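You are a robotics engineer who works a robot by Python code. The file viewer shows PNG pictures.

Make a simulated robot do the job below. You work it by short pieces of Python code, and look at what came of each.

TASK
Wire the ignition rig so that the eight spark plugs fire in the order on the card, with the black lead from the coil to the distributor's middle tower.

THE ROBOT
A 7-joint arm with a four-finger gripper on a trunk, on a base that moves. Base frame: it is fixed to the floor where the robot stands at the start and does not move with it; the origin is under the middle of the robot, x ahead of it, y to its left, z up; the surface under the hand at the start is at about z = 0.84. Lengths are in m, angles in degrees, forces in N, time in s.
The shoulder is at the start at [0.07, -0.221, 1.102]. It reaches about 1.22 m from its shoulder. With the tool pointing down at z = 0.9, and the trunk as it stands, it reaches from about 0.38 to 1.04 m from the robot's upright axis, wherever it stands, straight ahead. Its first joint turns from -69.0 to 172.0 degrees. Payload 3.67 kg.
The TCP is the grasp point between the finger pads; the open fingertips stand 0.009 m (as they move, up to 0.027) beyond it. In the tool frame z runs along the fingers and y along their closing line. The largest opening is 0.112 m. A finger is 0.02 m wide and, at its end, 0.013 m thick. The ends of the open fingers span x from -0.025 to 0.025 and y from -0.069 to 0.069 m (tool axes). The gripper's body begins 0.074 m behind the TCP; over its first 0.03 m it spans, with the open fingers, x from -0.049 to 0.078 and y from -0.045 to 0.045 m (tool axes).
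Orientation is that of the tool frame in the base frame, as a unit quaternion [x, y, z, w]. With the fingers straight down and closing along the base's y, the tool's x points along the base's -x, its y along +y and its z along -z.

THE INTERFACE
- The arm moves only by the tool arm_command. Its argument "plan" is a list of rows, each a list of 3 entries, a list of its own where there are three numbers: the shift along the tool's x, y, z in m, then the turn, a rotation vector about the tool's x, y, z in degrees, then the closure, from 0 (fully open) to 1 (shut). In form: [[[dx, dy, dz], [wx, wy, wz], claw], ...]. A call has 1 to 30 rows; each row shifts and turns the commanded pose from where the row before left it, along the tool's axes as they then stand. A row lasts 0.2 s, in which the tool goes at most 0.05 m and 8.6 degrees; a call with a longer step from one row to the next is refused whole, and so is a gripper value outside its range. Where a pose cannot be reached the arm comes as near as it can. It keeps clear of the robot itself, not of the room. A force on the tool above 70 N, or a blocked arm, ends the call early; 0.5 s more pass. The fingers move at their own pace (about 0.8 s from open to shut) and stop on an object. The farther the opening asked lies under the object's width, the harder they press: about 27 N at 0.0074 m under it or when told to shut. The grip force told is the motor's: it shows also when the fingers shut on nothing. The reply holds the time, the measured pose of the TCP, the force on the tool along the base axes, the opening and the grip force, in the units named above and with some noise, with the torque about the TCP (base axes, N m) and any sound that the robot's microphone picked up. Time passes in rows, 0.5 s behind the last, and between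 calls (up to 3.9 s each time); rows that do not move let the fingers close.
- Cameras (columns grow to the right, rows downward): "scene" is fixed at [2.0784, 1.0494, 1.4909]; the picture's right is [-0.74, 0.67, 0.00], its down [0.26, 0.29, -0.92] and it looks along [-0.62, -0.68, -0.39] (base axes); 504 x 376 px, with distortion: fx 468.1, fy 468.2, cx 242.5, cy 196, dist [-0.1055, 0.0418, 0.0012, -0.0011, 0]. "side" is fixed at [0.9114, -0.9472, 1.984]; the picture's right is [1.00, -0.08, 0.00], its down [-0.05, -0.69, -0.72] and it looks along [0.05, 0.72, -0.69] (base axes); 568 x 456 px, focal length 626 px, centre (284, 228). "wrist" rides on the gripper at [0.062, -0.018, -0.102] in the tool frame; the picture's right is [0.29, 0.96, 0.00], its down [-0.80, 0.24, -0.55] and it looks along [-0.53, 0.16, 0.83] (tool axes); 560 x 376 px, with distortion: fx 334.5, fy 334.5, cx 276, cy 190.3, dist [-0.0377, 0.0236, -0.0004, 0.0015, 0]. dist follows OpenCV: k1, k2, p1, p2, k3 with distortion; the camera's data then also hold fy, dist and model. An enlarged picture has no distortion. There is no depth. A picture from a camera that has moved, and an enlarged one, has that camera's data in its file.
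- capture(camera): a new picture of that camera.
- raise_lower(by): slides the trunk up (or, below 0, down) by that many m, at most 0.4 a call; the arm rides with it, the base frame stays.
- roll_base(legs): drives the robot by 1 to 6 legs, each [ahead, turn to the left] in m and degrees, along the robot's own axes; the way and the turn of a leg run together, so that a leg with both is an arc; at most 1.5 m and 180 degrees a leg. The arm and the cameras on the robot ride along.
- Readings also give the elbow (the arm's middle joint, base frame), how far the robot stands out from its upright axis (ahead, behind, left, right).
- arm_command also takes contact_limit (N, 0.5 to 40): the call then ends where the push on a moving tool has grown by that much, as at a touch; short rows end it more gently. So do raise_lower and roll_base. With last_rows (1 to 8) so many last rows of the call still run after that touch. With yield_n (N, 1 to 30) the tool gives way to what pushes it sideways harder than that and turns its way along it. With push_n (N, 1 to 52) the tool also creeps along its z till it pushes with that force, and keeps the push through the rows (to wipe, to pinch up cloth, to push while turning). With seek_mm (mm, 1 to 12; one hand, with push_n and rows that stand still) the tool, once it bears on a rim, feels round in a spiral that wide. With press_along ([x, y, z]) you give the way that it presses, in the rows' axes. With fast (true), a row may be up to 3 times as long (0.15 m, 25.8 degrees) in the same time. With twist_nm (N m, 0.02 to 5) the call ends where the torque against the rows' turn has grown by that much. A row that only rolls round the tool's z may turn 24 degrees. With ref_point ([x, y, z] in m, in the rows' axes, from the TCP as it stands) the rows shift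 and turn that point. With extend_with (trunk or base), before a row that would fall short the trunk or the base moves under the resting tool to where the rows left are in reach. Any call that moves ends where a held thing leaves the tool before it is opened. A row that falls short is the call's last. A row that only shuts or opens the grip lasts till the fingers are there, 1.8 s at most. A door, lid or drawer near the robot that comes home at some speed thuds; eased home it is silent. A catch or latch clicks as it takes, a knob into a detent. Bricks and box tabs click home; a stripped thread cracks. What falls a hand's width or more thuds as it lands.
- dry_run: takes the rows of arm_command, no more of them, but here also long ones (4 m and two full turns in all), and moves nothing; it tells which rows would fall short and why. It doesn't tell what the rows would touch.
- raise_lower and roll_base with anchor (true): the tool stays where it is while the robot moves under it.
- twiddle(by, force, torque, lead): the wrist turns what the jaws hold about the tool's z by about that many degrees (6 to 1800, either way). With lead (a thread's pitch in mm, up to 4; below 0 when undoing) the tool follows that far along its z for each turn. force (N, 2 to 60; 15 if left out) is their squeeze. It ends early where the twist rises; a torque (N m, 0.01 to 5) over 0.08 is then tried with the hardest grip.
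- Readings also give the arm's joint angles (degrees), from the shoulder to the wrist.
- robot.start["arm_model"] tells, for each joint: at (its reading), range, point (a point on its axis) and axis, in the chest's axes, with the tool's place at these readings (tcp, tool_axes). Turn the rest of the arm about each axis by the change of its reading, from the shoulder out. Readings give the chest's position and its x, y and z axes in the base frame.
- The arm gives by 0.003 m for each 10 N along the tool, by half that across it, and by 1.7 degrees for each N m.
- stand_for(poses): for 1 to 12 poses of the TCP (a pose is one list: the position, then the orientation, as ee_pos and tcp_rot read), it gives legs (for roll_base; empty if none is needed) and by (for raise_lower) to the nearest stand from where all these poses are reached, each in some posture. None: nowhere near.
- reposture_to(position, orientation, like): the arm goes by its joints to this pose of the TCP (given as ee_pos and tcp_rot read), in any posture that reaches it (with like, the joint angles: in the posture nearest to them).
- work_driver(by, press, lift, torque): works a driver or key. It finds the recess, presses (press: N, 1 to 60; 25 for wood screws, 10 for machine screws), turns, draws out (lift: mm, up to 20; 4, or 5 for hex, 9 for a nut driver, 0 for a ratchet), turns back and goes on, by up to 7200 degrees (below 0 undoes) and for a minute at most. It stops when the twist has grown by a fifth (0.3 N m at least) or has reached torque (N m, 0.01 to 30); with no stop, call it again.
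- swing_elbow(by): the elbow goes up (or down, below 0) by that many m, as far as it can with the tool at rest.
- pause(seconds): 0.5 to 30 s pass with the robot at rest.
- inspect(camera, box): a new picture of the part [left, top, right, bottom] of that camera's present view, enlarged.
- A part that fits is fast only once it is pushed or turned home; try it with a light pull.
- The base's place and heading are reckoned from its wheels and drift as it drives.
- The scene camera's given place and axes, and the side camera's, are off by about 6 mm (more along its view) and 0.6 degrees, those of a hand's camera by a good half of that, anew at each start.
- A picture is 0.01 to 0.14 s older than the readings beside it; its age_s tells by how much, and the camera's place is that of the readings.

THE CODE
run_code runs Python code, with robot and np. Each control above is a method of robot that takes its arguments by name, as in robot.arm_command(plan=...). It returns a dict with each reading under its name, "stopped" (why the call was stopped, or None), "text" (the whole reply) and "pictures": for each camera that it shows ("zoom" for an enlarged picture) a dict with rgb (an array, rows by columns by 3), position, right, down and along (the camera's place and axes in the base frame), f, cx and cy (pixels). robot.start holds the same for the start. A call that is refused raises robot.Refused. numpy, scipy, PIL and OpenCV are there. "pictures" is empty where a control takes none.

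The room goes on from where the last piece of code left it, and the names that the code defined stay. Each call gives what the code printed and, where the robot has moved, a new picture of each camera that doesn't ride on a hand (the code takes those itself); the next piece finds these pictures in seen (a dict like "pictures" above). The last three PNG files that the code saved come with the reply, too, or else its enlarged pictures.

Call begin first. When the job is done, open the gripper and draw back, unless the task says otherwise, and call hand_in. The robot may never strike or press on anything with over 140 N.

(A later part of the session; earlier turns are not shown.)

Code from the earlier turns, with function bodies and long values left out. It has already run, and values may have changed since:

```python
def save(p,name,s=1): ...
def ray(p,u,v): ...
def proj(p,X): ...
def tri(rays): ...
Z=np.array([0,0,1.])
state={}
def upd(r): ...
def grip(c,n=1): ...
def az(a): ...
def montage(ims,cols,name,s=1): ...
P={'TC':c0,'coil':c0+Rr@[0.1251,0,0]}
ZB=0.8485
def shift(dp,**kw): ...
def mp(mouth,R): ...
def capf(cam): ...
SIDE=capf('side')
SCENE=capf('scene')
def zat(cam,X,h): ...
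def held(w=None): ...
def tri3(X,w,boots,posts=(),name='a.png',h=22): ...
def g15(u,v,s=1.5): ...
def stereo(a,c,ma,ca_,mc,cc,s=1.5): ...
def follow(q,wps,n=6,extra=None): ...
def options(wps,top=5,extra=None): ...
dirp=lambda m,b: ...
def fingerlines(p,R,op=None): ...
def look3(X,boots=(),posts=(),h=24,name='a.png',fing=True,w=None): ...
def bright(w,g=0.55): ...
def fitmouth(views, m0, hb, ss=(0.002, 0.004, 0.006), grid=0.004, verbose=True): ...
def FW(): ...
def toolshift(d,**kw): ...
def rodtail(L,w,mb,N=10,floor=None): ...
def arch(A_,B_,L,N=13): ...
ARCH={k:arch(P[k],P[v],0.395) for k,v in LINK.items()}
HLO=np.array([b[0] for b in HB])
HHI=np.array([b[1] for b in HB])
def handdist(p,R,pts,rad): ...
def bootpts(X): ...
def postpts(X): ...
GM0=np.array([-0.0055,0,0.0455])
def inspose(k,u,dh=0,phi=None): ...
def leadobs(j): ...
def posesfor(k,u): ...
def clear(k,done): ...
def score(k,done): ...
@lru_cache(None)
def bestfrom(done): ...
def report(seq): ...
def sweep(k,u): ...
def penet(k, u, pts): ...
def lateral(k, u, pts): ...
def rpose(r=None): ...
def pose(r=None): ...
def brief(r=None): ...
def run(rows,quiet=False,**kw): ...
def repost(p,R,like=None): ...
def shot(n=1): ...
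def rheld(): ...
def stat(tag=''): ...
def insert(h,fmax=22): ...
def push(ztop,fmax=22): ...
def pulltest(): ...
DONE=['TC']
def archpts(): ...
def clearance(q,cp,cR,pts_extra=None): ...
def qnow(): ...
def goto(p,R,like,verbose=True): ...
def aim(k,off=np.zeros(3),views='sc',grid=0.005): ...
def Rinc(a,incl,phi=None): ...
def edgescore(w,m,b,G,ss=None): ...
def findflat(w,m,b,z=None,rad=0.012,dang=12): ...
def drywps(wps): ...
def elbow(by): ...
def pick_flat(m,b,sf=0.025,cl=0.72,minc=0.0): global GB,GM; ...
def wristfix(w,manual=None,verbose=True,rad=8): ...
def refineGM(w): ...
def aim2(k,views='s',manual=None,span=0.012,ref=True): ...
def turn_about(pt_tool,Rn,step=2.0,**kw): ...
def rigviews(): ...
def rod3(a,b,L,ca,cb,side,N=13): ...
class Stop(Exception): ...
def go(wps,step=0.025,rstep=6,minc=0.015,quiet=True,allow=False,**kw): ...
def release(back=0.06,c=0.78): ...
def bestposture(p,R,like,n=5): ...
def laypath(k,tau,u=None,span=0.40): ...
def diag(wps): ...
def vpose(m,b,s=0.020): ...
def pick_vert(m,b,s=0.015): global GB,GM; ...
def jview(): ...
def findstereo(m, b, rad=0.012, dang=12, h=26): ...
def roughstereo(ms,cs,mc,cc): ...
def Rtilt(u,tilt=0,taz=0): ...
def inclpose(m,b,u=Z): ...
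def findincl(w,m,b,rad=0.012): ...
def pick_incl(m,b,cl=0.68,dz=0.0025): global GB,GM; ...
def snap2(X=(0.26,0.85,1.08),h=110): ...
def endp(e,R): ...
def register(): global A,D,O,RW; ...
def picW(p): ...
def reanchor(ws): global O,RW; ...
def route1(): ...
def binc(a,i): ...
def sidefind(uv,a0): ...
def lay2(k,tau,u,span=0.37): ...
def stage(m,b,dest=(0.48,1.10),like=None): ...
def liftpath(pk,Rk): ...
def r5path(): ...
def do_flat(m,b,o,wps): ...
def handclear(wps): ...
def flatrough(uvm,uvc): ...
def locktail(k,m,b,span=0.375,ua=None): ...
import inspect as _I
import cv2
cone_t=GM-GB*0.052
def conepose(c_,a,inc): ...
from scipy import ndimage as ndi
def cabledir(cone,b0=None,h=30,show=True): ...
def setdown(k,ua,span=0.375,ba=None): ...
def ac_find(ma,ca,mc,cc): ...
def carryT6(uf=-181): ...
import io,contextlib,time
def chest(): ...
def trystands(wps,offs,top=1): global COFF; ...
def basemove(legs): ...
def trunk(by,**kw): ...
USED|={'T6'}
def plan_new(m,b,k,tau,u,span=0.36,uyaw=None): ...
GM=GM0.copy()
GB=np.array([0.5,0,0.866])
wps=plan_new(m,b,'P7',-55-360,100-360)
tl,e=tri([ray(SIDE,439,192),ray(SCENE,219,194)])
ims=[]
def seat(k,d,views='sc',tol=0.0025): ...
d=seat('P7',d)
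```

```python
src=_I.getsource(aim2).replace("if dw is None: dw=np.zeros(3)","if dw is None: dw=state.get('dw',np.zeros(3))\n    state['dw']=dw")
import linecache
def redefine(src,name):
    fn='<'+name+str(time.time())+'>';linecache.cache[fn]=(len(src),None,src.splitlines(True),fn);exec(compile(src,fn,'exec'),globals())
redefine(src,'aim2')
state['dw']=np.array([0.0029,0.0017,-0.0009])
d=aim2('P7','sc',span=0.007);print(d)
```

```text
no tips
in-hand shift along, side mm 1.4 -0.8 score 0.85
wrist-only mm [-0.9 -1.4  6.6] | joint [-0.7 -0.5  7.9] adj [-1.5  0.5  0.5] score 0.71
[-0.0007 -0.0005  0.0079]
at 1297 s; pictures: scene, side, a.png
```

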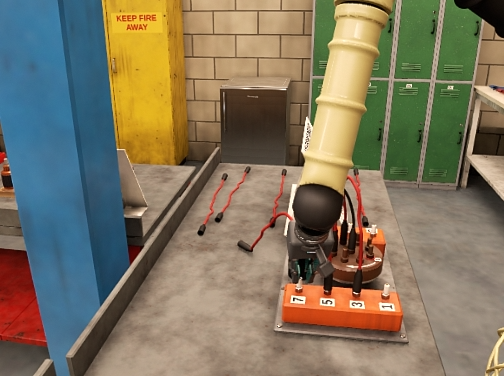

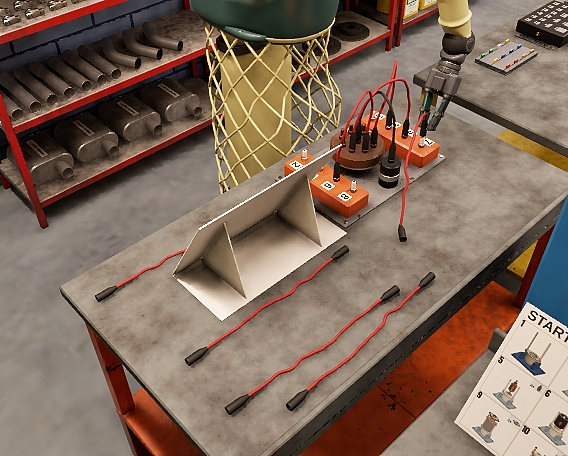

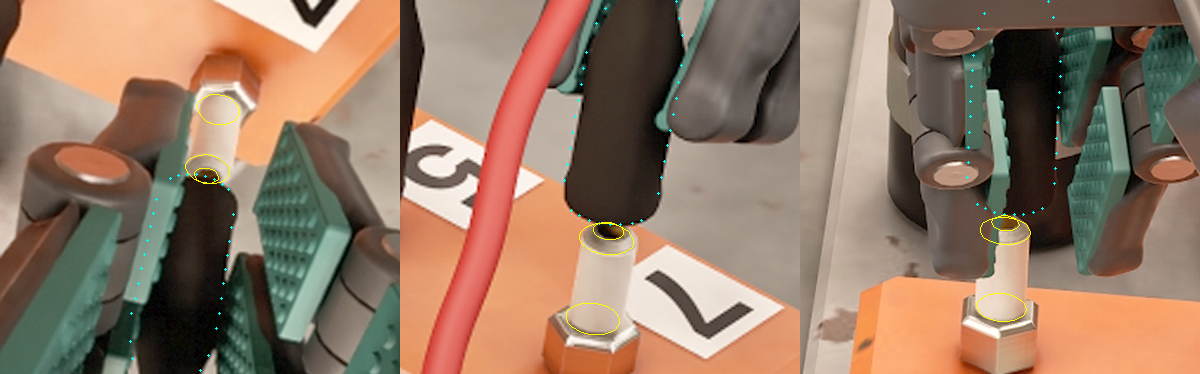

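```python
shift([-d[0],-d[1],0],quiet=True)
ok=insert(d[2])
if ok: print('holds',pulltest())
save(snap2(P['P7']+[0,0,0.02],40),'b.png')
```

```text
entry mouth [0.2857 1.0192 0.9312] F [-0.5  0.5 -0.3] open 0.0185  
heard snap
6:0,-0,-0 6:1,-0,0 9:1,-3,3 11:-0,-0,4 11:-0,-2,4 13:0,-2,4 14:3,-2,6 15:-0,-4,8 17:2,-3,10 18:1,-3,11 20:2,-4,9 SNAP
pull [(0.0, 3.9), (-0.1, -1.4), (0.0, -1.9), (0.0, -4.1)]
holds True
at 1310 s; pictures: scene, side, b.png
```

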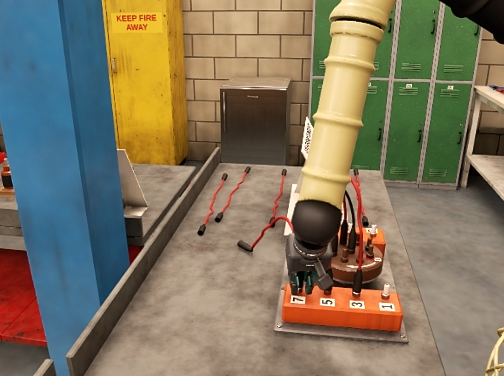

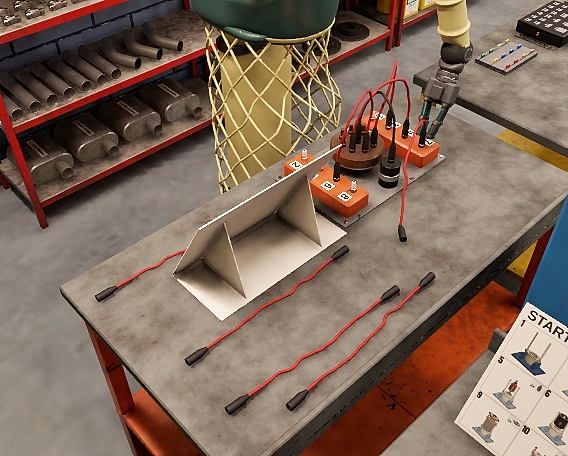

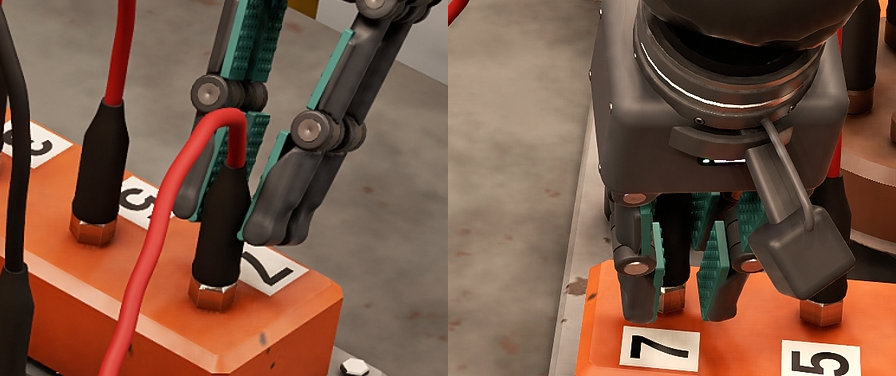

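```python
release(0.06,0.76);USED|={'P7'}
p,R=pose();wp=[(p+[0.01,0.03,0.08],R),(p+[0.06,0.03,0.28],R)]
handclear(wp);assert drywps(wp);go(wp,step=0.015,contact_limit=3)
m,b=flatrough((404,241),(400,226));print(m,b)
cb=cabledir(m-b*0.052-[0,0,0.0025],b,h=40)
save(snap2((0.42,0.86,0.98),130),'b.png')
```

```text
open mouth [0.2868 1.0198 0.9142] F [-0.2 -0.1  0.7] open 0.0262  
back mouth [0.2801 1.0497 0.9672] F [ 1.  -0.3  0.3] open 0.0262  
hand to arches mm [30, 67]
dry: 3 every row is in reach
clear 0.368 t 1326.2 p [0.3365 1.1067 1.2827] e [ 0.5  0.7 -0.2] F [ 0.1  0.4 -0.2] open 0.0262 q [142, -7, 38, 98, -48, -72, 141]  
flat boot [0.4666 0.7239 0.846 ] az -43.6 score 0.45
[0.4666 0.7239 0.8485] [ 0.7237 -0.6902  0.    ]
cable -> boot dir az -54.9 incl 49.2 kink 50.1
at 1326 s; pictures: scene, side, a.png, b.png
```

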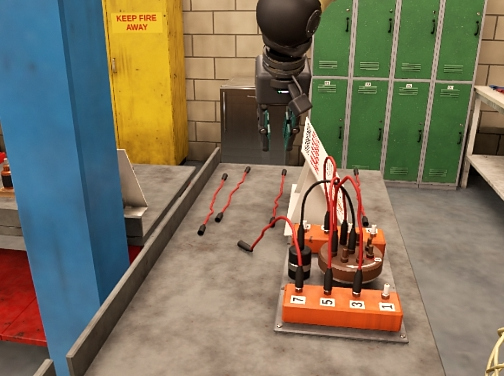

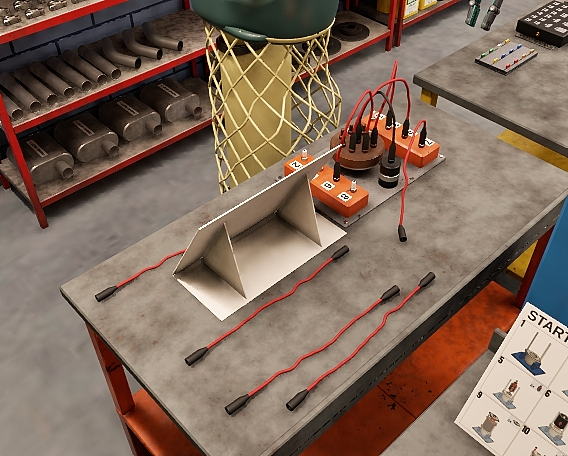

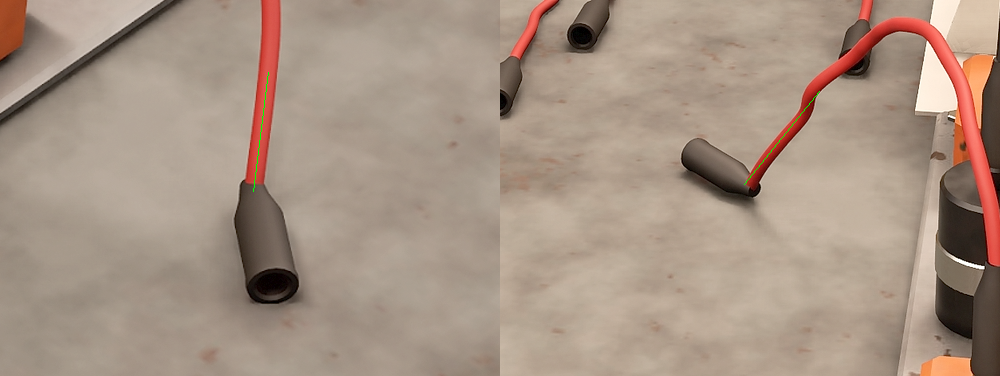

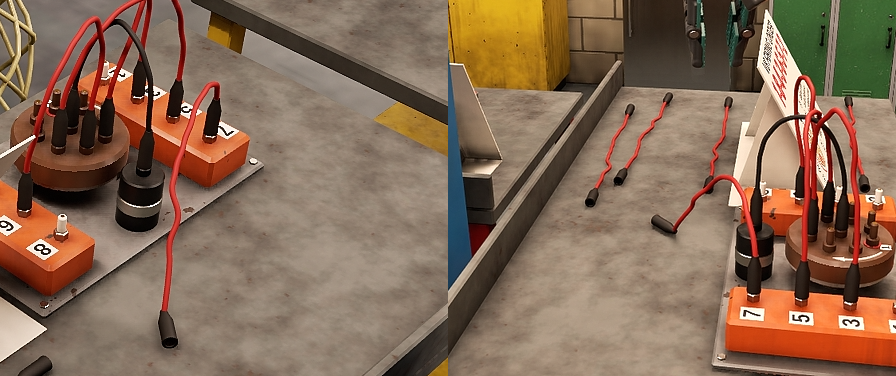

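```python
ms,bs=findstereo(m-[0,0,0.0025],b,rad=0.006,dang=16)
def lockplan(k,m,b,ua=None,inc=30,r=0.27,z=1.05):
    base=P[k]*[1,1,0];dv=(m-P[k])*[1,1,0];ua=np.degrees(np.arctan2(dv[1],dv[0])) if ua is None else ua;T=az(ua)
    pk,Rk=vpose(m,b);G_=Rk.T@(m-pk);ct=G_-np.array([0.052,0,0])
    cq=lambda X,a_,i_:(X-Rinc(a_,i_,90)@ct,Rinc(a_,i_,90))
    C=base+T*r+Z*z
    return [(pk+[-0.03,0,0.38],Rk),(pk+[0,0,0.06],Rk),(pk,Rk),cq(base+T*(r+0.02)+Z*0.96,ua,5),cq(C,ua,inc),cq(C,ua+20,inc+10),cq(C,ua-20,inc+10),cq(C,ua,5),cq(base+T*0.32+Z*0.86,ua,0)],ua
wps,ua=lockplan('P7',m,b);print(ua);op=options(wps,3)
```

```text
stereo boot [0.467  0.7234 0.847 ] az -43.4 incl -0.0 score 0.73
-59.1018742428679
0.083 30 [ 141.   29.   19.   96.  -42.  -58. -114.] -> [ 107.   24.   17.   80.  -44.  -35. -101.]
0.062 27 [ 134.   41.   36.   96.  -59.  -69. -104.] -> [103.  33.  32.  80. -63. -44. -92.]
0.049 25 [ 128.   46.   47.   96.  -66.  -75. -100.] -> [ 99.  37.  41.  80. -72. -49. -89.]
at 1326 s; pictures: a.png
```

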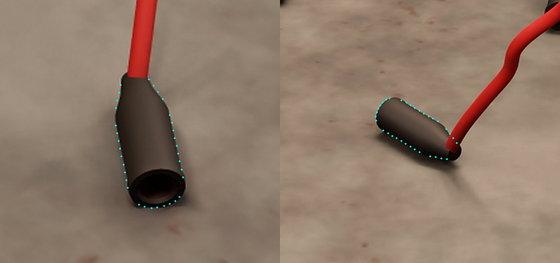

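```python
def lock_pick(m,b,wps,o):
    global cone_t
    if abs(state['claw']-0.68)>0.01: grip(0.68)
    goto(*wps[0],o[2]);go([wps[1]],step=0.02,contact_limit=4);assert drywps(wps[2:])
    w=shot();m,b=findflat(w,m,b,ZB,rad=0.014);pick_vert(m,b);cone_t=GM-GB*0.052
    go(wps[3:5],step=0.012,rstep=3,contact_limit=4)
    return meas()
def meas():
    upd(robot.pause(seconds=0.7));hm,hb=held();return cabledir(hm-hb*0.052,hb)
def turnto(a_,i_):
    R=Rinc(a_,i_,90);c_=pose()[0]+pose()[1]@cone_t;f=follow(qnow(),[(c_-R@cone_t,R)]);assert f is not None and f[0]>0.015,f
    r=turn_about(cone_t,R,step=2.5,contact_limit=4,quiet=True)
    if r['stopped']: raise Stop(r['stopped'])
def ai(b): return np.degrees(np.arctan2(b[1],b[0])),np.degrees(np.arcsin(-b[2]))
cb=lock_pick(m,b,wps,op[0])
```

```text
joint path clearance 0.159 zmin 1.247 q [ 141.   29.   19.   96.  -42.  -58. -114.]
t 1334.3 p [0.4228 0.7371 1.2476] e [ 0.7 -0.5  0.1] F [-0.7  0.3 -0.6] open 0.0355 q [141, 30, 20, 96, -43, -58, -114]  
clear 0.114 t 1347.7 p [0.4525 0.7364 0.9279] e [ 0.3 -1.   0.3] F [ 0.6 -0.4 -0.6] open 0.0355 q [113, 25, 18, 86, -48, -37, -112]  
dry: 10 every row is in reach
flat boot [0.4606 0.7263 0.8485] az -43.2 score 0.43
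clear 0.093 t 1350.3 p [0.4489 0.736  0.8886] e [-0.6 -0.5  0.9] F [0.  0.6 0.1] open 0.0355 q [109, 24, 18, 85, -48, -34, -112]  
flat boot [0.4605 0.7261 0.8485] az -43.5 score 0.38
t 1353.3 p [0.448  0.7369 0.8667] e [-1.6  0.5 -0. ] F [-0.4  0.7  1.2] open 0.0355 q [107, 24, 18, 84, -48, -33, -112]  stopped in row 5: the force on the tool changed by as much as was asked; the commanded pose now lies on the row's line, as far along as the tool got
tip z 0.8397
open 0.0183
clear 0.128 t 1363.3 p [0.4457 0.7584 1.0524] e [-0.3  0.2  1.6] F [ 0.5 -0.2 -0.7] open 0.0183 q [113, 37, 32, 79, -24, -64, -118]  
cable -> boot dir az 2.6 incl 30.1 kink 52.7
at 1364 s; pictures: scene, side, a.png
```

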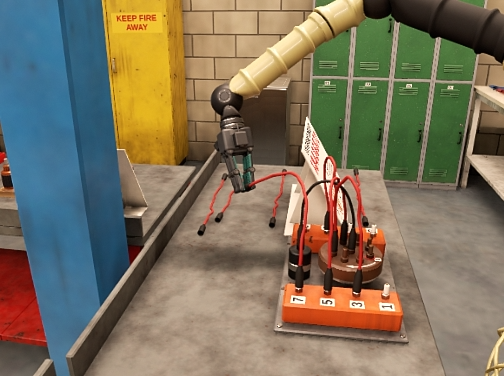

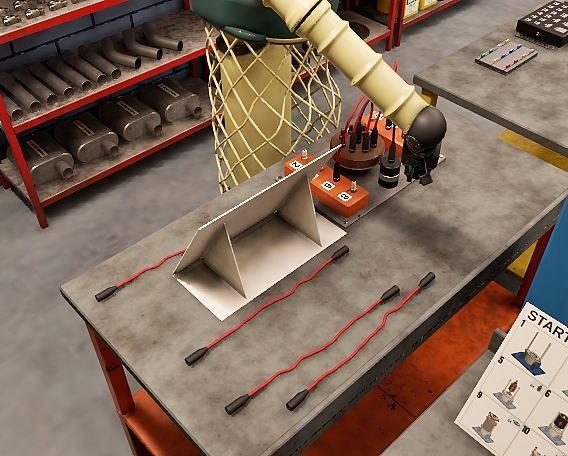

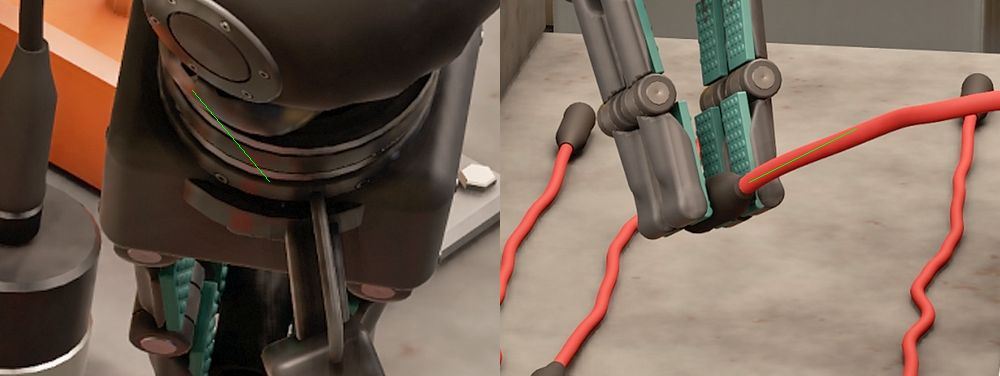

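```python
def cabledir(cone,b0=None,h=30,show=True,cams=('side','scene')):
    N=[];ims=[]
    for cam in cams:
        v=shot() if cam=='wrist' else zat(cam,cone,h*(1.25 if cam=='scene' else 1))
        rgb=v['rgb'].astype(float);m_=(rgb[...,0]>1.5*rgb[...,1])&(rgb[...,0]>1.5*rgb[...,2])&(rgb[...,0]>70)&(abs(rgb[...,1]-rgb[...,2])<25)
        D=ndi.distance_transform_edt(ndi.binary_closing(m_,iterations=2))
        u0=proj(v,cone)[0];sc=v['f']/np.linalg.norm(cone-v['position']);D=np.minimum(D,0.0036*sc)
        best=(-1,)
        ss=np.linspace(0.008,0.034,14)*sc
        for th in np.radians(np.arange(0,360,1.5)):
            e=np.array([np.cos(th),np.sin(th)]);n=np.array([-e[1],e[0]])
            for o in np.arange(-0.005,0.0051,0.0005)*sc:
                pts=u0+o*n+ss[:,None]*e;s=ndi.map_coordinates(D,[pts[:,1],pts[:,0]],order=1).mean()
                if s>best[0]: best=(s,e,u0+o*n)
        s,e,mu=best;print(cam,'fit %.2f'%(s/sc/0.0036),end='; ')
        ra=ray(v,*(mu))[1];rb=ray(v,*(mu+e*60))[1];N.append((np.cross(ra,rb),rb-ra))
        im=bright(v,0.7)['rgb'].copy();cv2.line(im,tuple((mu).astype(int).tolist()),tuple((mu+e*120).astype(int).tolist()),(0,255,0),1)
        if b0 is not None: q=proj(v,cone-b0*0.04)[0];cv2.line(im,tuple(u0.astype(int).tolist()),tuple(q.astype(int).tolist()),(0,200,255),1)
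        ims.append(im[40:416,34:534] if cam=='side' else im[:,2:502])
    d=np.cross(N[0][0],N[1][0]);d/=np.linalg.norm(d)
    if d@N[0][1]<0:d=-d
    b=-d;print('cable -> boot dir az %.1f incl %.1f'%ai(b),'' if b0 is None else 'kink %.1f'%np.degrees(np.arccos(b@b0)))
    if show: montage(ims,2,'a.png')
    return b
def meas(cams=('wrist','scene')):
    upd(robot.pause(seconds=0.7));hm,hb=held();return cabledir(hm-hb*0.052,hb,cams=cams)
cb=meas()
```

```text
wrist fit 0.98; scene fit 0.90; cable -> boot dir az -33.8 incl 33.9 kink 21.8
at 1365 s; pictures: scene, side, a.png
```

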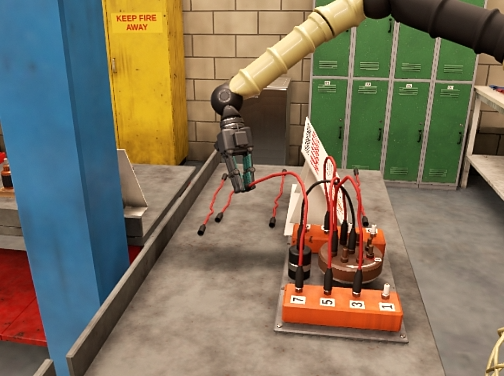

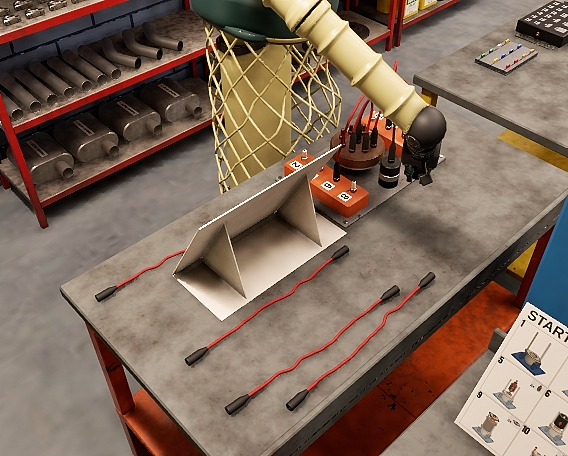

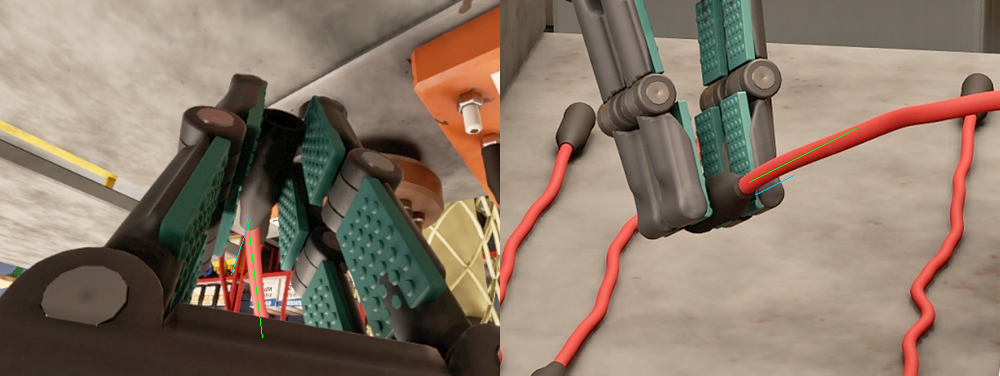

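```python
turnto(-33,40);cb=meas()
turnto(-50,12);cb=meas()
```

```text
wrist fit 0.88; scene fit 0.95; cable -> boot dir az -33.9 incl 31.8 kink 8.2
wrist fit 0.86; scene fit 0.95; cable -> boot dir az -45.7 incl 21.1 kink 10.0
at 1374 s; pictures: scene, side, a.png
```

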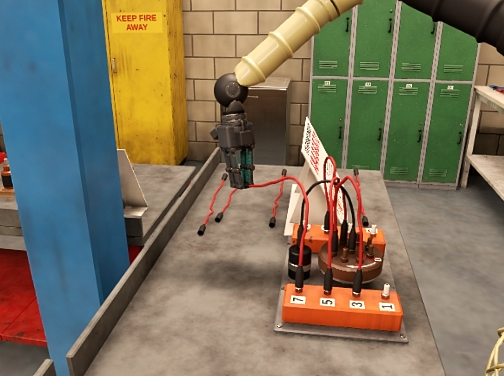

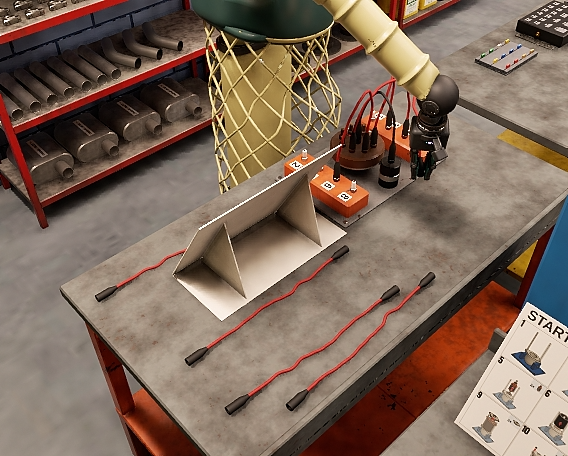

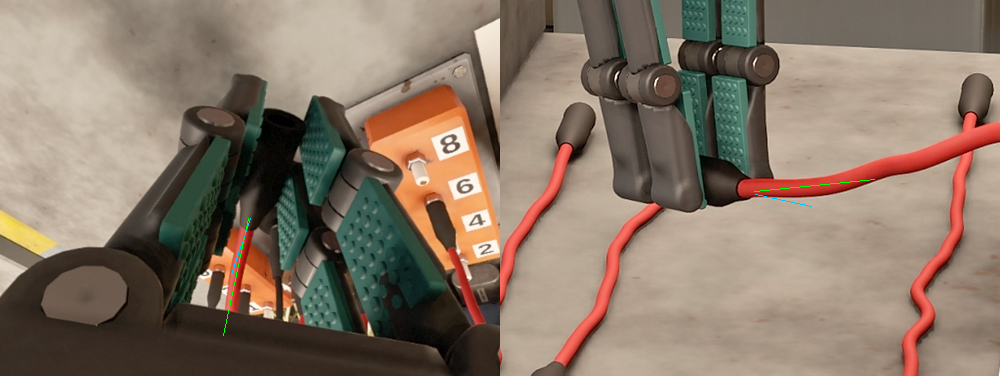

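```python
mg,T=setdown('P7',-48,0.365,-40)
```

```text
clear 0.125 t 1383.1 p [0.5216 0.7607 0.8797] e [ 0.5  0.4 -0.6] F [ 0.2 -1.  -0.2] open 0.0183 q [103, 22, 24, 72, -46, -42, -119]  
t 1385.3 p [0.5216 0.7601 0.8679] e [ 0.4 -0.2  0. ] F [ 0.1 -0.6  2.2] open 0.0183 q [102, 22, 25, 70, -46, -42, -119]  stopped in row 9: the force on the tool changed by as much as was asked; the commanded pose now lies on the row's line, as far along as the tool got
clear 0.147 t 1390.7 p [0.5198 0.7596 0.9204] e [-1.1 -0.5  1.2] F [-0.6 -0.7 -0.1] open 0.0291 q [106, 22, 24, 74, -46, -43, -119]  
clear 0.192 t 1391.9 p [0.5192 0.7615 0.9997] e [-1.3  1.1  0.4] F [ 0.4 -0.1 -0.6] open 0.0291 q [114, 23, 24, 78, -45, -47, -119]
at 1393 s; pictures: scene, side, a.png
```

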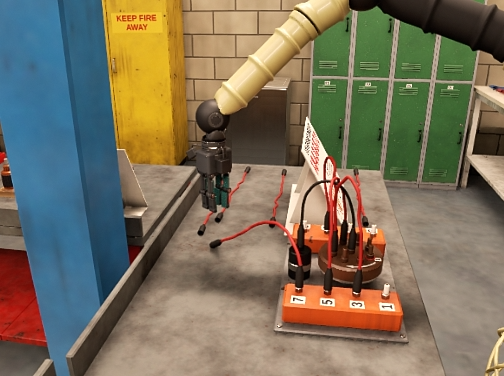

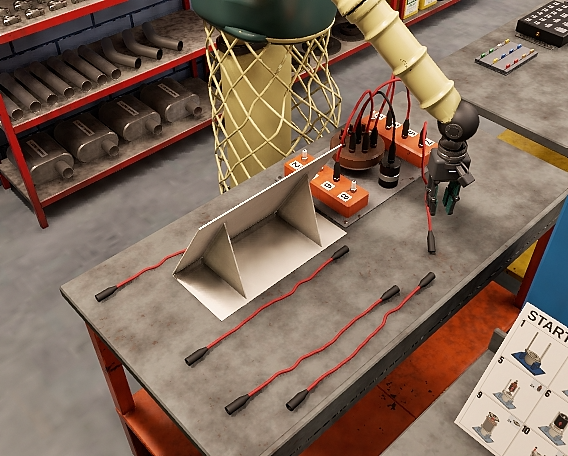

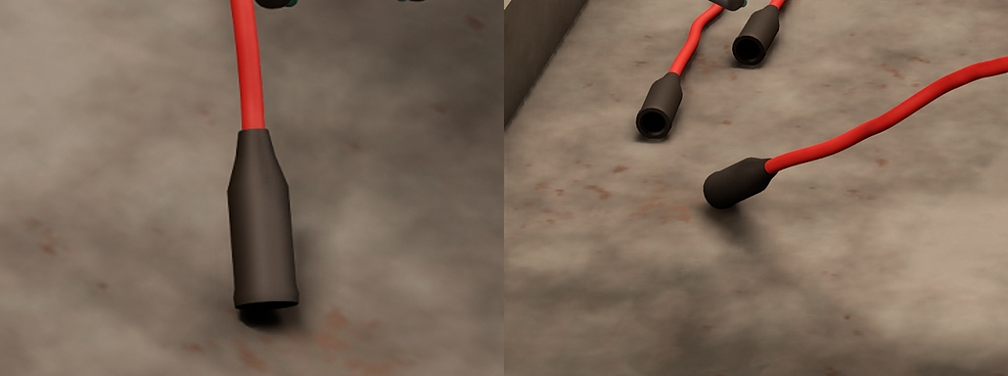

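```python
m,b=ac_find((266,302),(255,131),(719,192),(770,165))
GM=GM0.copy();GB=np.array([0.5,0,0.866])
print(HLO,HHI)
def seatclear(k,us,used=None,done=None):
    used=USED if used is None else used;done=DONE if done is None else done
    B=np.vstack([np.array([P[j]+[0,0,z_] for z_ in np.arange(-0.022,0.017,0.003)]) for j in used if j!=k]);C=np.vstack([np.array([P[j]+[0,0,z_] for z_ in np.arange(0.017,0.034,0.003)]) for j in used if j!=k])
    Fp=np.vstack([np.array([P[j]+[0,0,z_] for z_ in np.arange(-0.03,-0.004,0.002)]) for j in P if j not in used and j!=k] or [np.zeros((1,3))]);A_=np.vstack([ARCH[j] for j in done])
    for u in us:
        p,R=inspose(k,u)
        o=[]
        for pts,rad in ((B,0.0095),(C,0.007),(Fp,0.0058),(A_,0.004)):
            o.append(round(1000*min(handdist(p+[0,0,h_],R,pts,rad) for h_ in (0,0.01,0.03,0.06)),1))
        print(k,u,'boots,cones,posts,arches',o)
seatclear('T7',range(130,261,10))
```

```text
len 0.0539 [0.00044506153773339765, 0.0004450615377334514] [0.00028272286588492106, 0.0002827228658851576]
stereo boot [0.5447 0.7424 0.845 ] az -41.6 incl 36.0 score 0.72
[[-0.025   0.0095 -0.01  ]
 [-0.025  -0.0245 -0.01  ]
 [-0.026   0.014  -0.074 ]
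 [-0.026  -0.038  -0.074 ]
 [-0.036  -0.046  -0.15  ]
 [-0.05   -0.03   -0.135 ]
 [ 0.03   -0.04   -0.14  ]
 [-0.04   -0.04   -0.26  ]] [[ 0.025   0.0245  0.027 ]
 [ 0.025  -0.0095  0.027 ]
 [ 0.026   0.038  -0.007 ]
 [ 0.026  -0.014  -0.007 ]
 [ 0.036   0.046  -0.068 ]
 [-0.03    0.03   -0.085 ]
 [ 0.09    0.003  -0.095 ]
 [ 0.04    0.04   -0.15  ]]
T7 130 boots,cones,posts,arches [np.float64(2.1), np.float64(-2.3), np.float64(1.1), np.float64(0.7)]
T7 140 boots,cones,posts,arches [np.float64(7.0), np.float64(0.8), np.float64(-0.1), np.float64(3.8)]
T7 150 boots,cones,posts,arches [np.float64(11.4), np.float64(3.1), np.float64(-6.3), np.float64(6.0)]
T7 160 boots,cones,posts,arches [np.float64(13.7), np.float64(8.0), np.float64(-12.3), np.float64(10.9)]
T7 170 boots,cones,posts,arches [np.float64(12.8), np.float64(14.4), np.float64(-8.8), np.float64(17.4)]
T7 180 boots,cones,posts,arches [np.float64(12.9), np.float64(15.5), np.float64(-4.0), np.float64(18.5)]
T7 190 boots,cones,posts,arches [np.float64(14.7), np.float64(17.3), np.float64(-0.0), np.float64(20.2)]
T7 200 boots,cones,posts,arches [np.float64(17.0), np.float64(19.6), np.float64(3.1), np.float64(22.6)]
T7 210 boots,cones,posts,arches [np.float64(14.3), np.float64(16.8), np.float64(5.2), np.float64(19.8)]
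T7 220 boots,cones,posts,arches [np.float64(10.5), np.float64(13.1), np.float64(6.6), np.float64(16.0)]
T7 230 boots,cones,posts,arches [np.float64(6.4), np.float64(9.0), np.float64(7.8), np.float64(11.9)]
T7 240 boots,cones,posts,arches [np.float64(3.1), np.float64(5.7), np.float64(8.6), np.float64(8.6)]
T7 250 boots,cones,posts,arches [np.float64(1.5), np.float64(4.1), np.float64(9.6), np.float64(7.0)]
T7 260 boots,cones,posts,arches [np.float64(2.1), np.float64(4.6), np.float64(11.9), np.float64(7.6)]
at 1393 s; pictures: a.png
```

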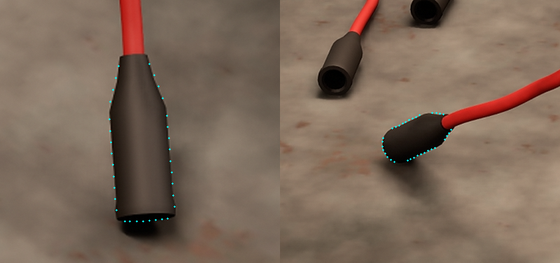

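```python
def archview(X=(0.2,0.88,1.05),h=95):
    ims=[]
    for cam,hh in (('side',h),('scene',h*1.15)):
        v=zat(cam,X,hh);im=v['rgb'].copy()
        for k in DONE:
            for u in proj(v,ARCH[k][::2]): cv2.circle(im,tuple(np.round(u).astype(int).tolist()),1,(0,255,255),-1)
        ims.append(im[40:416] if cam=='side' else im)
    save(np.hstack(ims),'b.png')
archview()
pk,Rk=inclpose(m+[0,0,0.0025],b)
def carryT7(uf=-140):
    return [mp([0.52,0.77,0.95],Rinc(-44,48)),mp([0.44,0.83,1.07],Rtilt(-55,25,-50)),mp([0.36,0.86,1.15],Rtilt(-80,28,-65)),
      mp([0.28,0.865,1.17],Rtilt(-100,30,-90)),mp([0.19,0.865,1.17],Rtilt(-125,32,-120)),mp([0.135,0.83,1.13],Rtilt(uf,25,-128)),mp([0.132,0.82,1.06],Rtilt(uf,10,-128)),mp(P['T7']+Z*0.03,Rtilt(uf)),inspose('T7',uf)]
wps=[(pk-0.06*Rk[:,2]+[0,0,0.26],Rk),(pk-0.06*Rk[:,2],Rk),(pk,Rk)]+carryT7()
handclear(wps[2:])
res=trystands(wps,[(0,0,0),(-0.05,0,0),(-0.08,0,0),(-0.1,0,0),(-0.12,0,0),(-0.1,0,-0.05)],2)
for p_,R_ in wps[3:]:
    c_=p_+R_@(GM-GB*0.055);print(np.linalg.norm(c_-P['P7']-[0,0,0.033]).round(3),end=' ')
```

```text
hand to arches mm [141, 141, 134, 96, 50, 45, 43, 46, 17, 16]
(0, 0, 0) []
(-0.05, 0, 0) []
(-0.08, 0, 0) [(0.091, 6, [128, 15, 19, 79, -58, -46, -103]), (0.078, 6, [122, 27, 38, 79, -78, -59, -96])]
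(-0.1, 0, 0) [(0.08, 9, [126, 15, 20, 75, -57, -48, -105]), (0.07, 9, [121, 24, 36, 75, -74, -58, -99])]
(-0.12, 0, 0) [(0.069, 11, [124, 14, 21, 71, -56, -49, -107]), (0.059, 11, [119, 23, 37, 71, -73, -59, -102])]
(-0.1, 0, -0.05) [(0.076, 8, [129, 15, 20, 74, -55, -51, -108]), (0.082, 3, [126, -19, -31, 74, 30, -42, -158])]
0.306 0.269 0.277 0.283 0.295 0.308 0.287 0.249 0.238
at 1393 s; pictures: b.png
```

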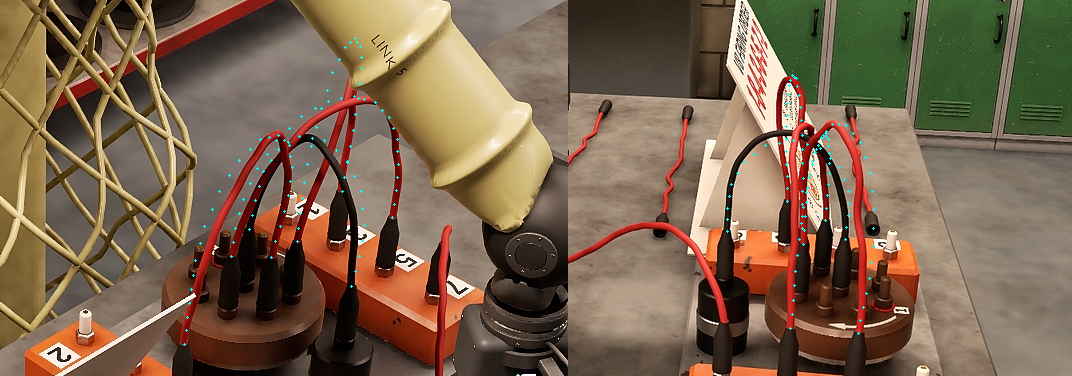

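```python
def carryT7(uf=-140):
    return [mp([0.52,0.77,0.95],Rinc(-44,48)),mp([0.44,0.83,1.07],Rtilt(-55,25,-50)),mp([0.36,0.87,1.14],Rtilt(-80,28,-65)),
      mp([0.28,0.875,1.155],Rtilt(-100,30,-90)),mp([0.19,0.87,1.155],Rtilt(-125,32,-120)),mp([0.135,0.832,1.115],Rtilt(uf,28,-128)),mp([0.134,0.822,1.05],Rtilt(uf,12,-128)),mp(P['T7']+Z*0.03,Rtilt(uf)),inspose('T7',uf)]
wps=[(pk-0.06*Rk[:,2]+[0,0,0.26],Rk),(pk-0.06*Rk[:,2],Rk),(pk,Rk)]+carryT7()
handclear(wps[2:])
go([(pose()[0]+[0.03,0.02,0.26],pose()[1])])
basemove([[-0.10,0]])
op=options(wps,3)
goto(*wps[0],op[0][2]);go([wps[1]],step=0.03)
ok=drywps(wps[2:]);print(ok)
if ok: w=pick_incl(m,b)
```

```text
hand to arches mm [141, 141, 134, 87, 41, 33, 35, 39, 17, 16]
clear 0.275 t 1396.1 p [0.5488 0.7788 1.2586] e [-1.4 -1.3 -0.6] F [-1.1 -0.1 -0.2] open 0.0291 q [128, 23, 28, 73, -39, -67, -122]  
None [-0.452  1.074  1.369]
t 1397.9 p [0.4496 0.7817 1.2573] e [0. 0. 0.] F [1.  0.1 0. ] open 0.0291 q [128, 23, 28, 73, -39, -67, -122]  
0.081 10 [ 126.   15.   20.   76.  -57.  -48. -105.] -> [128.  22.  -2. 131. -36.  24. -26.]
0.071 10 [121.  24.  36.  76. -74. -58. -99.] -> [ 121.   55.   21.  131. -142.  -25.   61.]
0.083 3 [128.  11.  13.  76. 131.  44.  72.] -> [128.  26.   0. 131. 150. -22. 146.]
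joint path clearance 0.203 zmin 1.205 q [ 126.   15.   20.   76.  -57.  -48. -105.]
t 1399.0 p [0.5161 0.7688 1.2035] e [-0.2  1.2 -1.5] F [ 0.5 -0.3 -0.7] open 0.0291 q [126, 16, 21, 75, -58, -48, -105]  
clear 0.109 t 1401.2 p [0.5161 0.7671 0.9438] e [-0.2 -0.4 -0.9] F [-0.3 -0.4  1.1] open 0.0291 q [107, 10, 15, 69, -64, -33, -94]  
dry: 10 every row is in reach
True
clear 0.117 t 1402.5 p [0.5169 0.768  0.9569] e [ 0.4  0.3 -0.1] F [-0.1 -0.7 -0.6] open 0.0356 q [108, 11, 15, 70, -64, -34, -94]  
incl boot [0.5359 0.7446 0.8475] az -41.6 score 0.43
clear 0.094 t 1405.0 p [0.5182 0.7614 0.9182] e [0.  0.9 0.2] F [ 1.  -0.5 -0.2] open 0.0356 q [105, 11, 15, 67, -64, -32, -94]  
incl boot [0.5361 0.745  0.8474] az -41.9 score 0.44
clear 0.084 t 1406.8 p [0.5235 0.7555 0.8982] e [-0.1 -0.6 -0.7] F [-0.3  0.3 -0.3] open 0.0356 q [102, 10, 15, 65, -64, -32, -95]  
incl boot [0.5358 0.7459 0.8474] az -41.8 score 0.44
clear 0.08 t 1408.2 p [0.5253 0.7547 0.8911] e [-0.5 -0.2  1. ] F [ 0.8 -0.6  0.6] open 0.0356 q [101, 10, 15, 63, -64, -32, -95]  
incl boot [0.5358 0.7459 0.8474] az -41.9 score 0.40
GM [-0.0051  0.      0.0445] GB [0.5001 0.     0.8659] open 0.018
in-hand shift along, side mm 0.4 -0.8 score 1.02
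at 1411 s; pictures: scene, side, a.png
```

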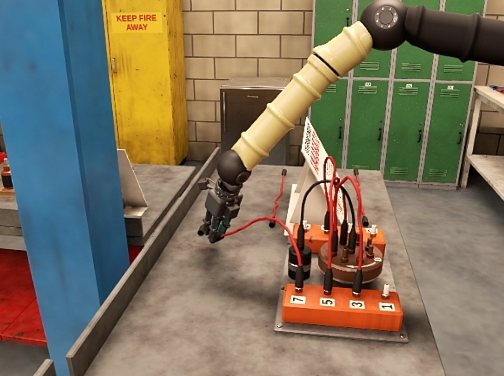

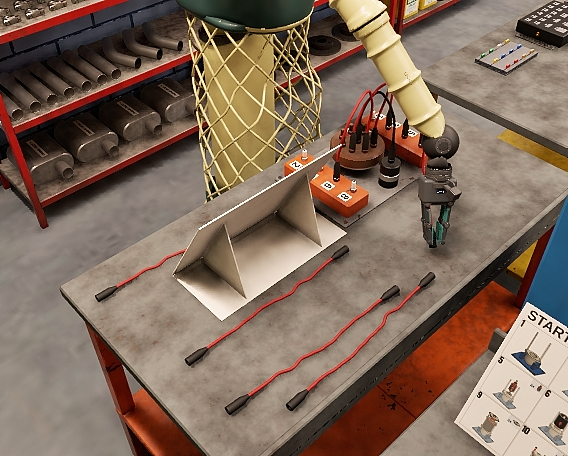

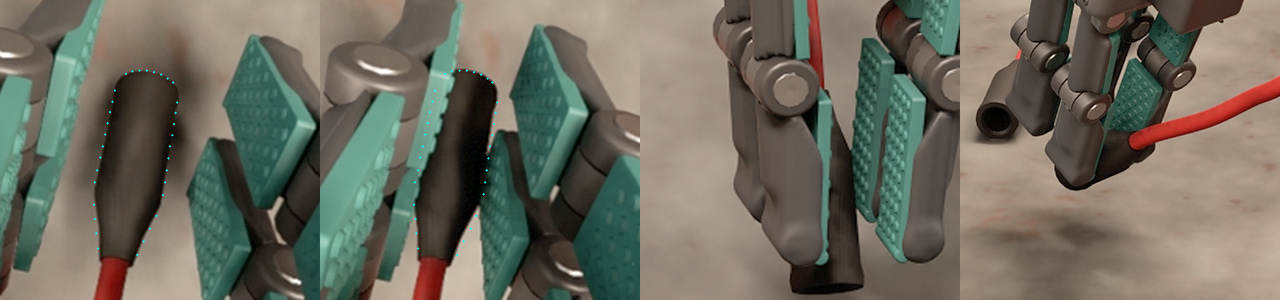

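```python
cw=carryT7();ims=[]
go(cw[:4],step=0.012,rstep=3,contact_limit=4);ims.append(snap2((0.27,0.92,1.08),110))
go(cw[4:6],step=0.01,rstep=3,contact_limit=4);ims.append(snap2((0.21,0.9,1.08),100))
save(np.vstack(ims),'a.png')
```

```text
clear 0.205 t 1430.5 p [0.2739 0.8704 1.199 ] e [-0.6  0.  -0.2] F [-0.6  0.6 -0.2] open 0.0182 q [144, 15, 15, 109, -37, -37, -48]  
clear 0.216 t 1438.0 p [0.1267 0.8305 1.1584] e [ 0.2 -0.5 -0.4] F [-0.7  0.8  0.4] open 0.0182 q [152, 4, 2, 130, -25, -17, -18]
at 1438 s; pictures: scene, side, a.png
```

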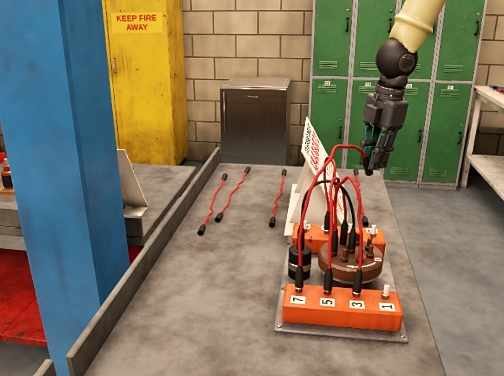

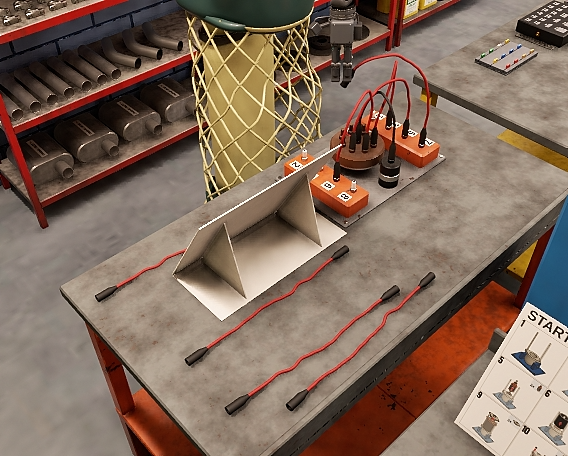

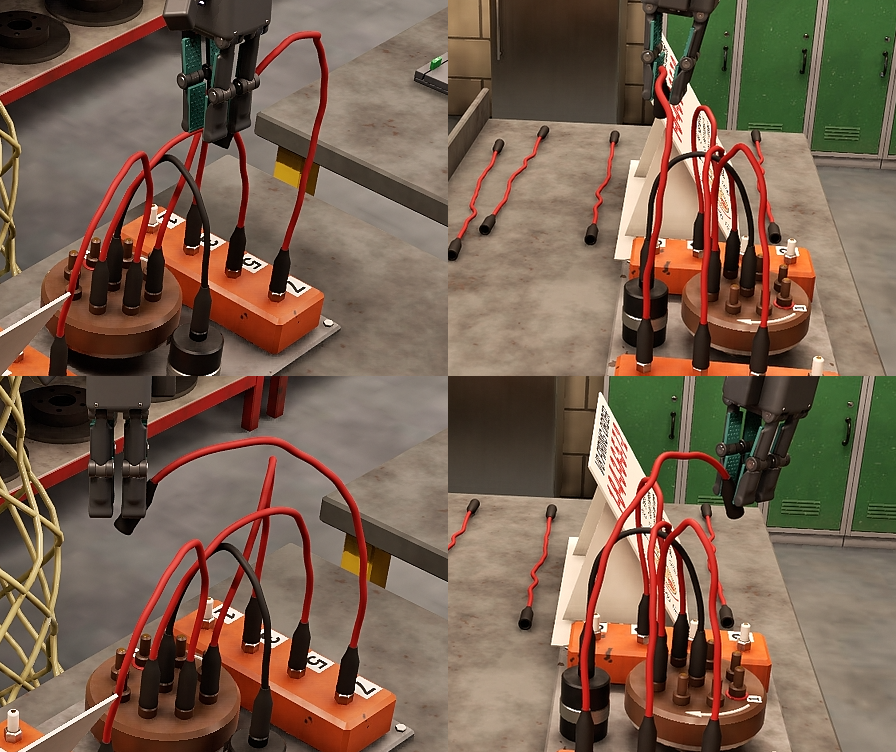

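```python
go(cw[6:8],step=0.008,rstep=3,contact_limit=4)
save(snap2((0.21,0.9,1.06),90),'b.png')
d=aim2('T7','sc',span=0.010);print(d)
```

```text
clear 0.155 t 1444.5 p [0.125  0.8144 1.0268] e [-1.4 -0.8  1.3] F [ 0.6  0.7 -0.5] open 0.0182 q [136, 24, -2, 133, -36, 19, -26]  
wrist fix mm [ 1.3 -1.  -0.8] {'T1': [0.5, -0.1], 'T7': [-0.0, 0.1], 'T8': [-1.1, 0.3], 'P1': [0.4, -0.7]}
in-hand shift along, side mm 0.4 -0.8 score 0.65
wrist-only mm [ 1.4 -1.8 29.1] | joint [-0.5 -2.4 29.8] adj [-2.   1.  -0.5] score 0.57
[-0.0005 -0.0024  0.0298]
at 1445 s; pictures: scene, side, b.png, a.png
```

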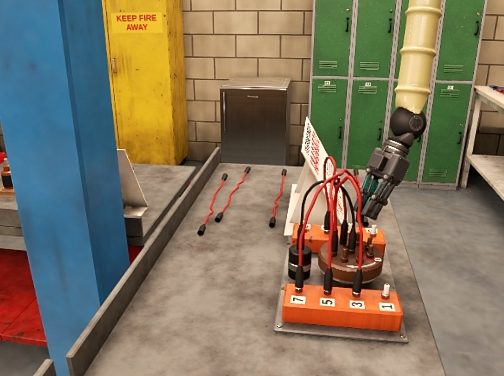

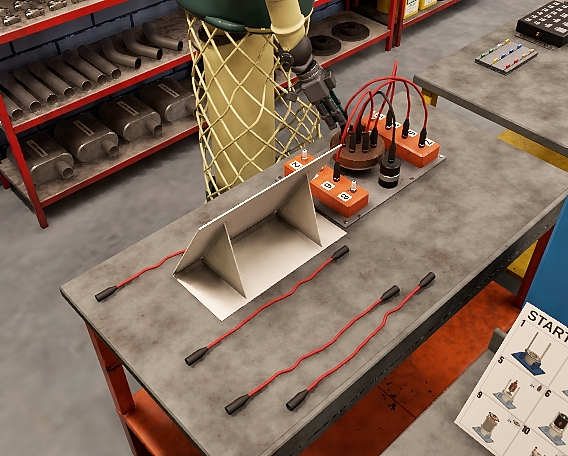

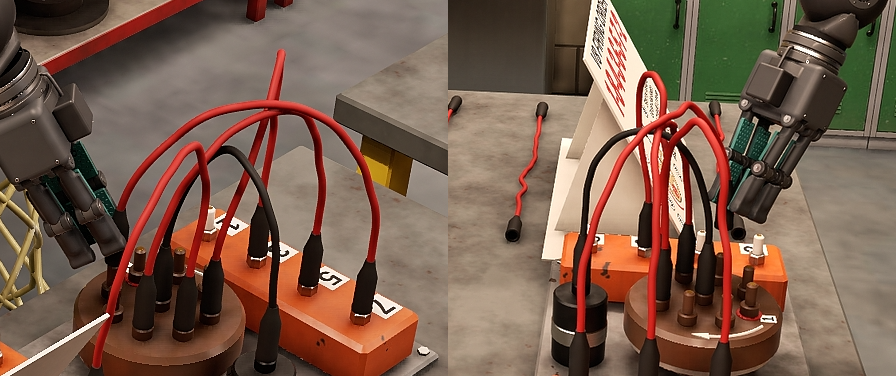

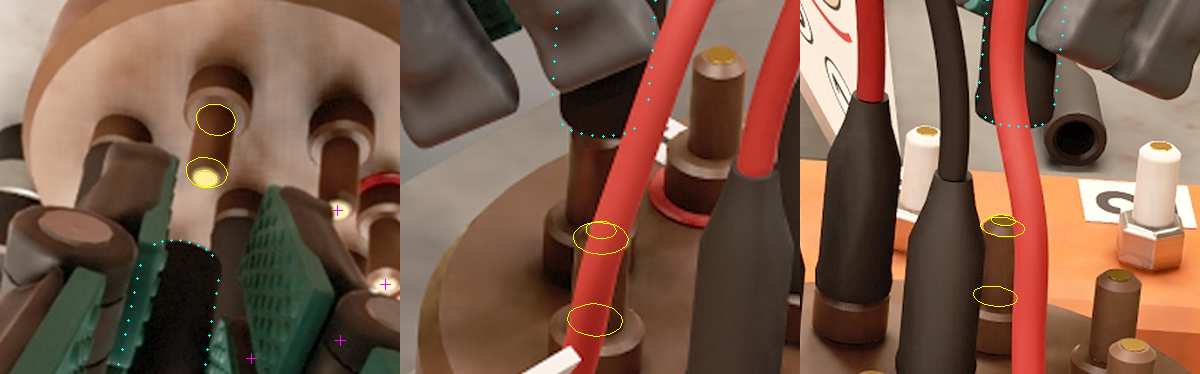

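```python
r=shift([-d[0]-0.0005,-d[1],0.008-d[2]],step=0.004,contact_limit=3,quiet=True);print(r['stopped'])
d=aim2('T7','sc',span=0.007);print(d)
```

```text
None
wrist fix mm [ 2.  -1.  -1.6] {'P1': [-0.0, -0.0]}
in-hand shift along, side mm 0.6 -1.0 score 0.32
wrist-only mm [2.4 0.4 5.9] | joint [1.7 0.9 7.3] adj [-1.  1.  1.] score 0.42
[0.0017 0.0009 0.0073]
at 1447 s; pictures: scene, side, a.png
```

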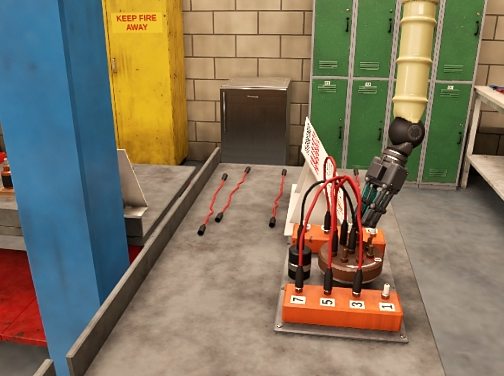

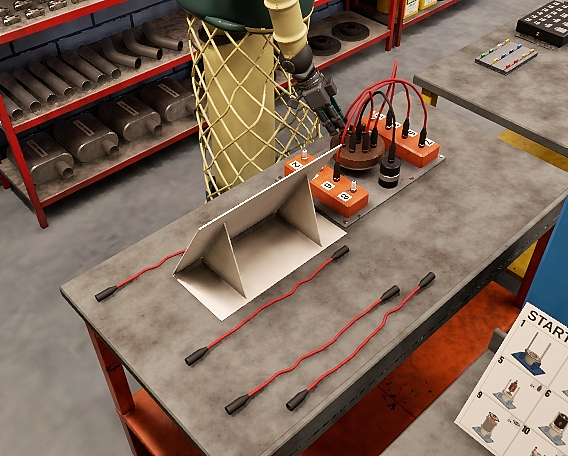

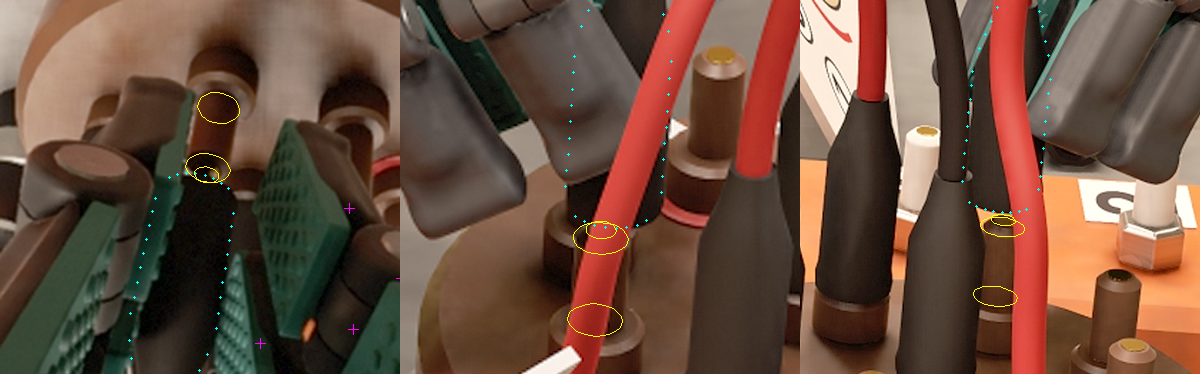

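```python
shift([-0.0012,-0.0005,0],quiet=True)
ok=insert(d[2])
if ok: print('holds',pulltest())
save(snap2(P['T7']+[0,0,0.02],40),'b.png')
```

```text
entry mouth [0.1445 0.8349 0.9555] F [ 0.2 -1.2 -0.4] open 0.0182  
heard snap
6:0,-1,0 6:1,-2,1 8:0,-2,3 9:-0,-3,4 12:0,-2,3 14:-1,-2,4 14:1,-1,5 16:-1,-2,7 16:-0,-4,10 17:-1,-3,13 19:0,-2,9 22:-2,-3,10 SNAP
pull [(-0.2, 3.7), (-0.1, -2.0), (-0.2, -4.3)]
holds True
at 1460 s; pictures: scene, side, b.png
```

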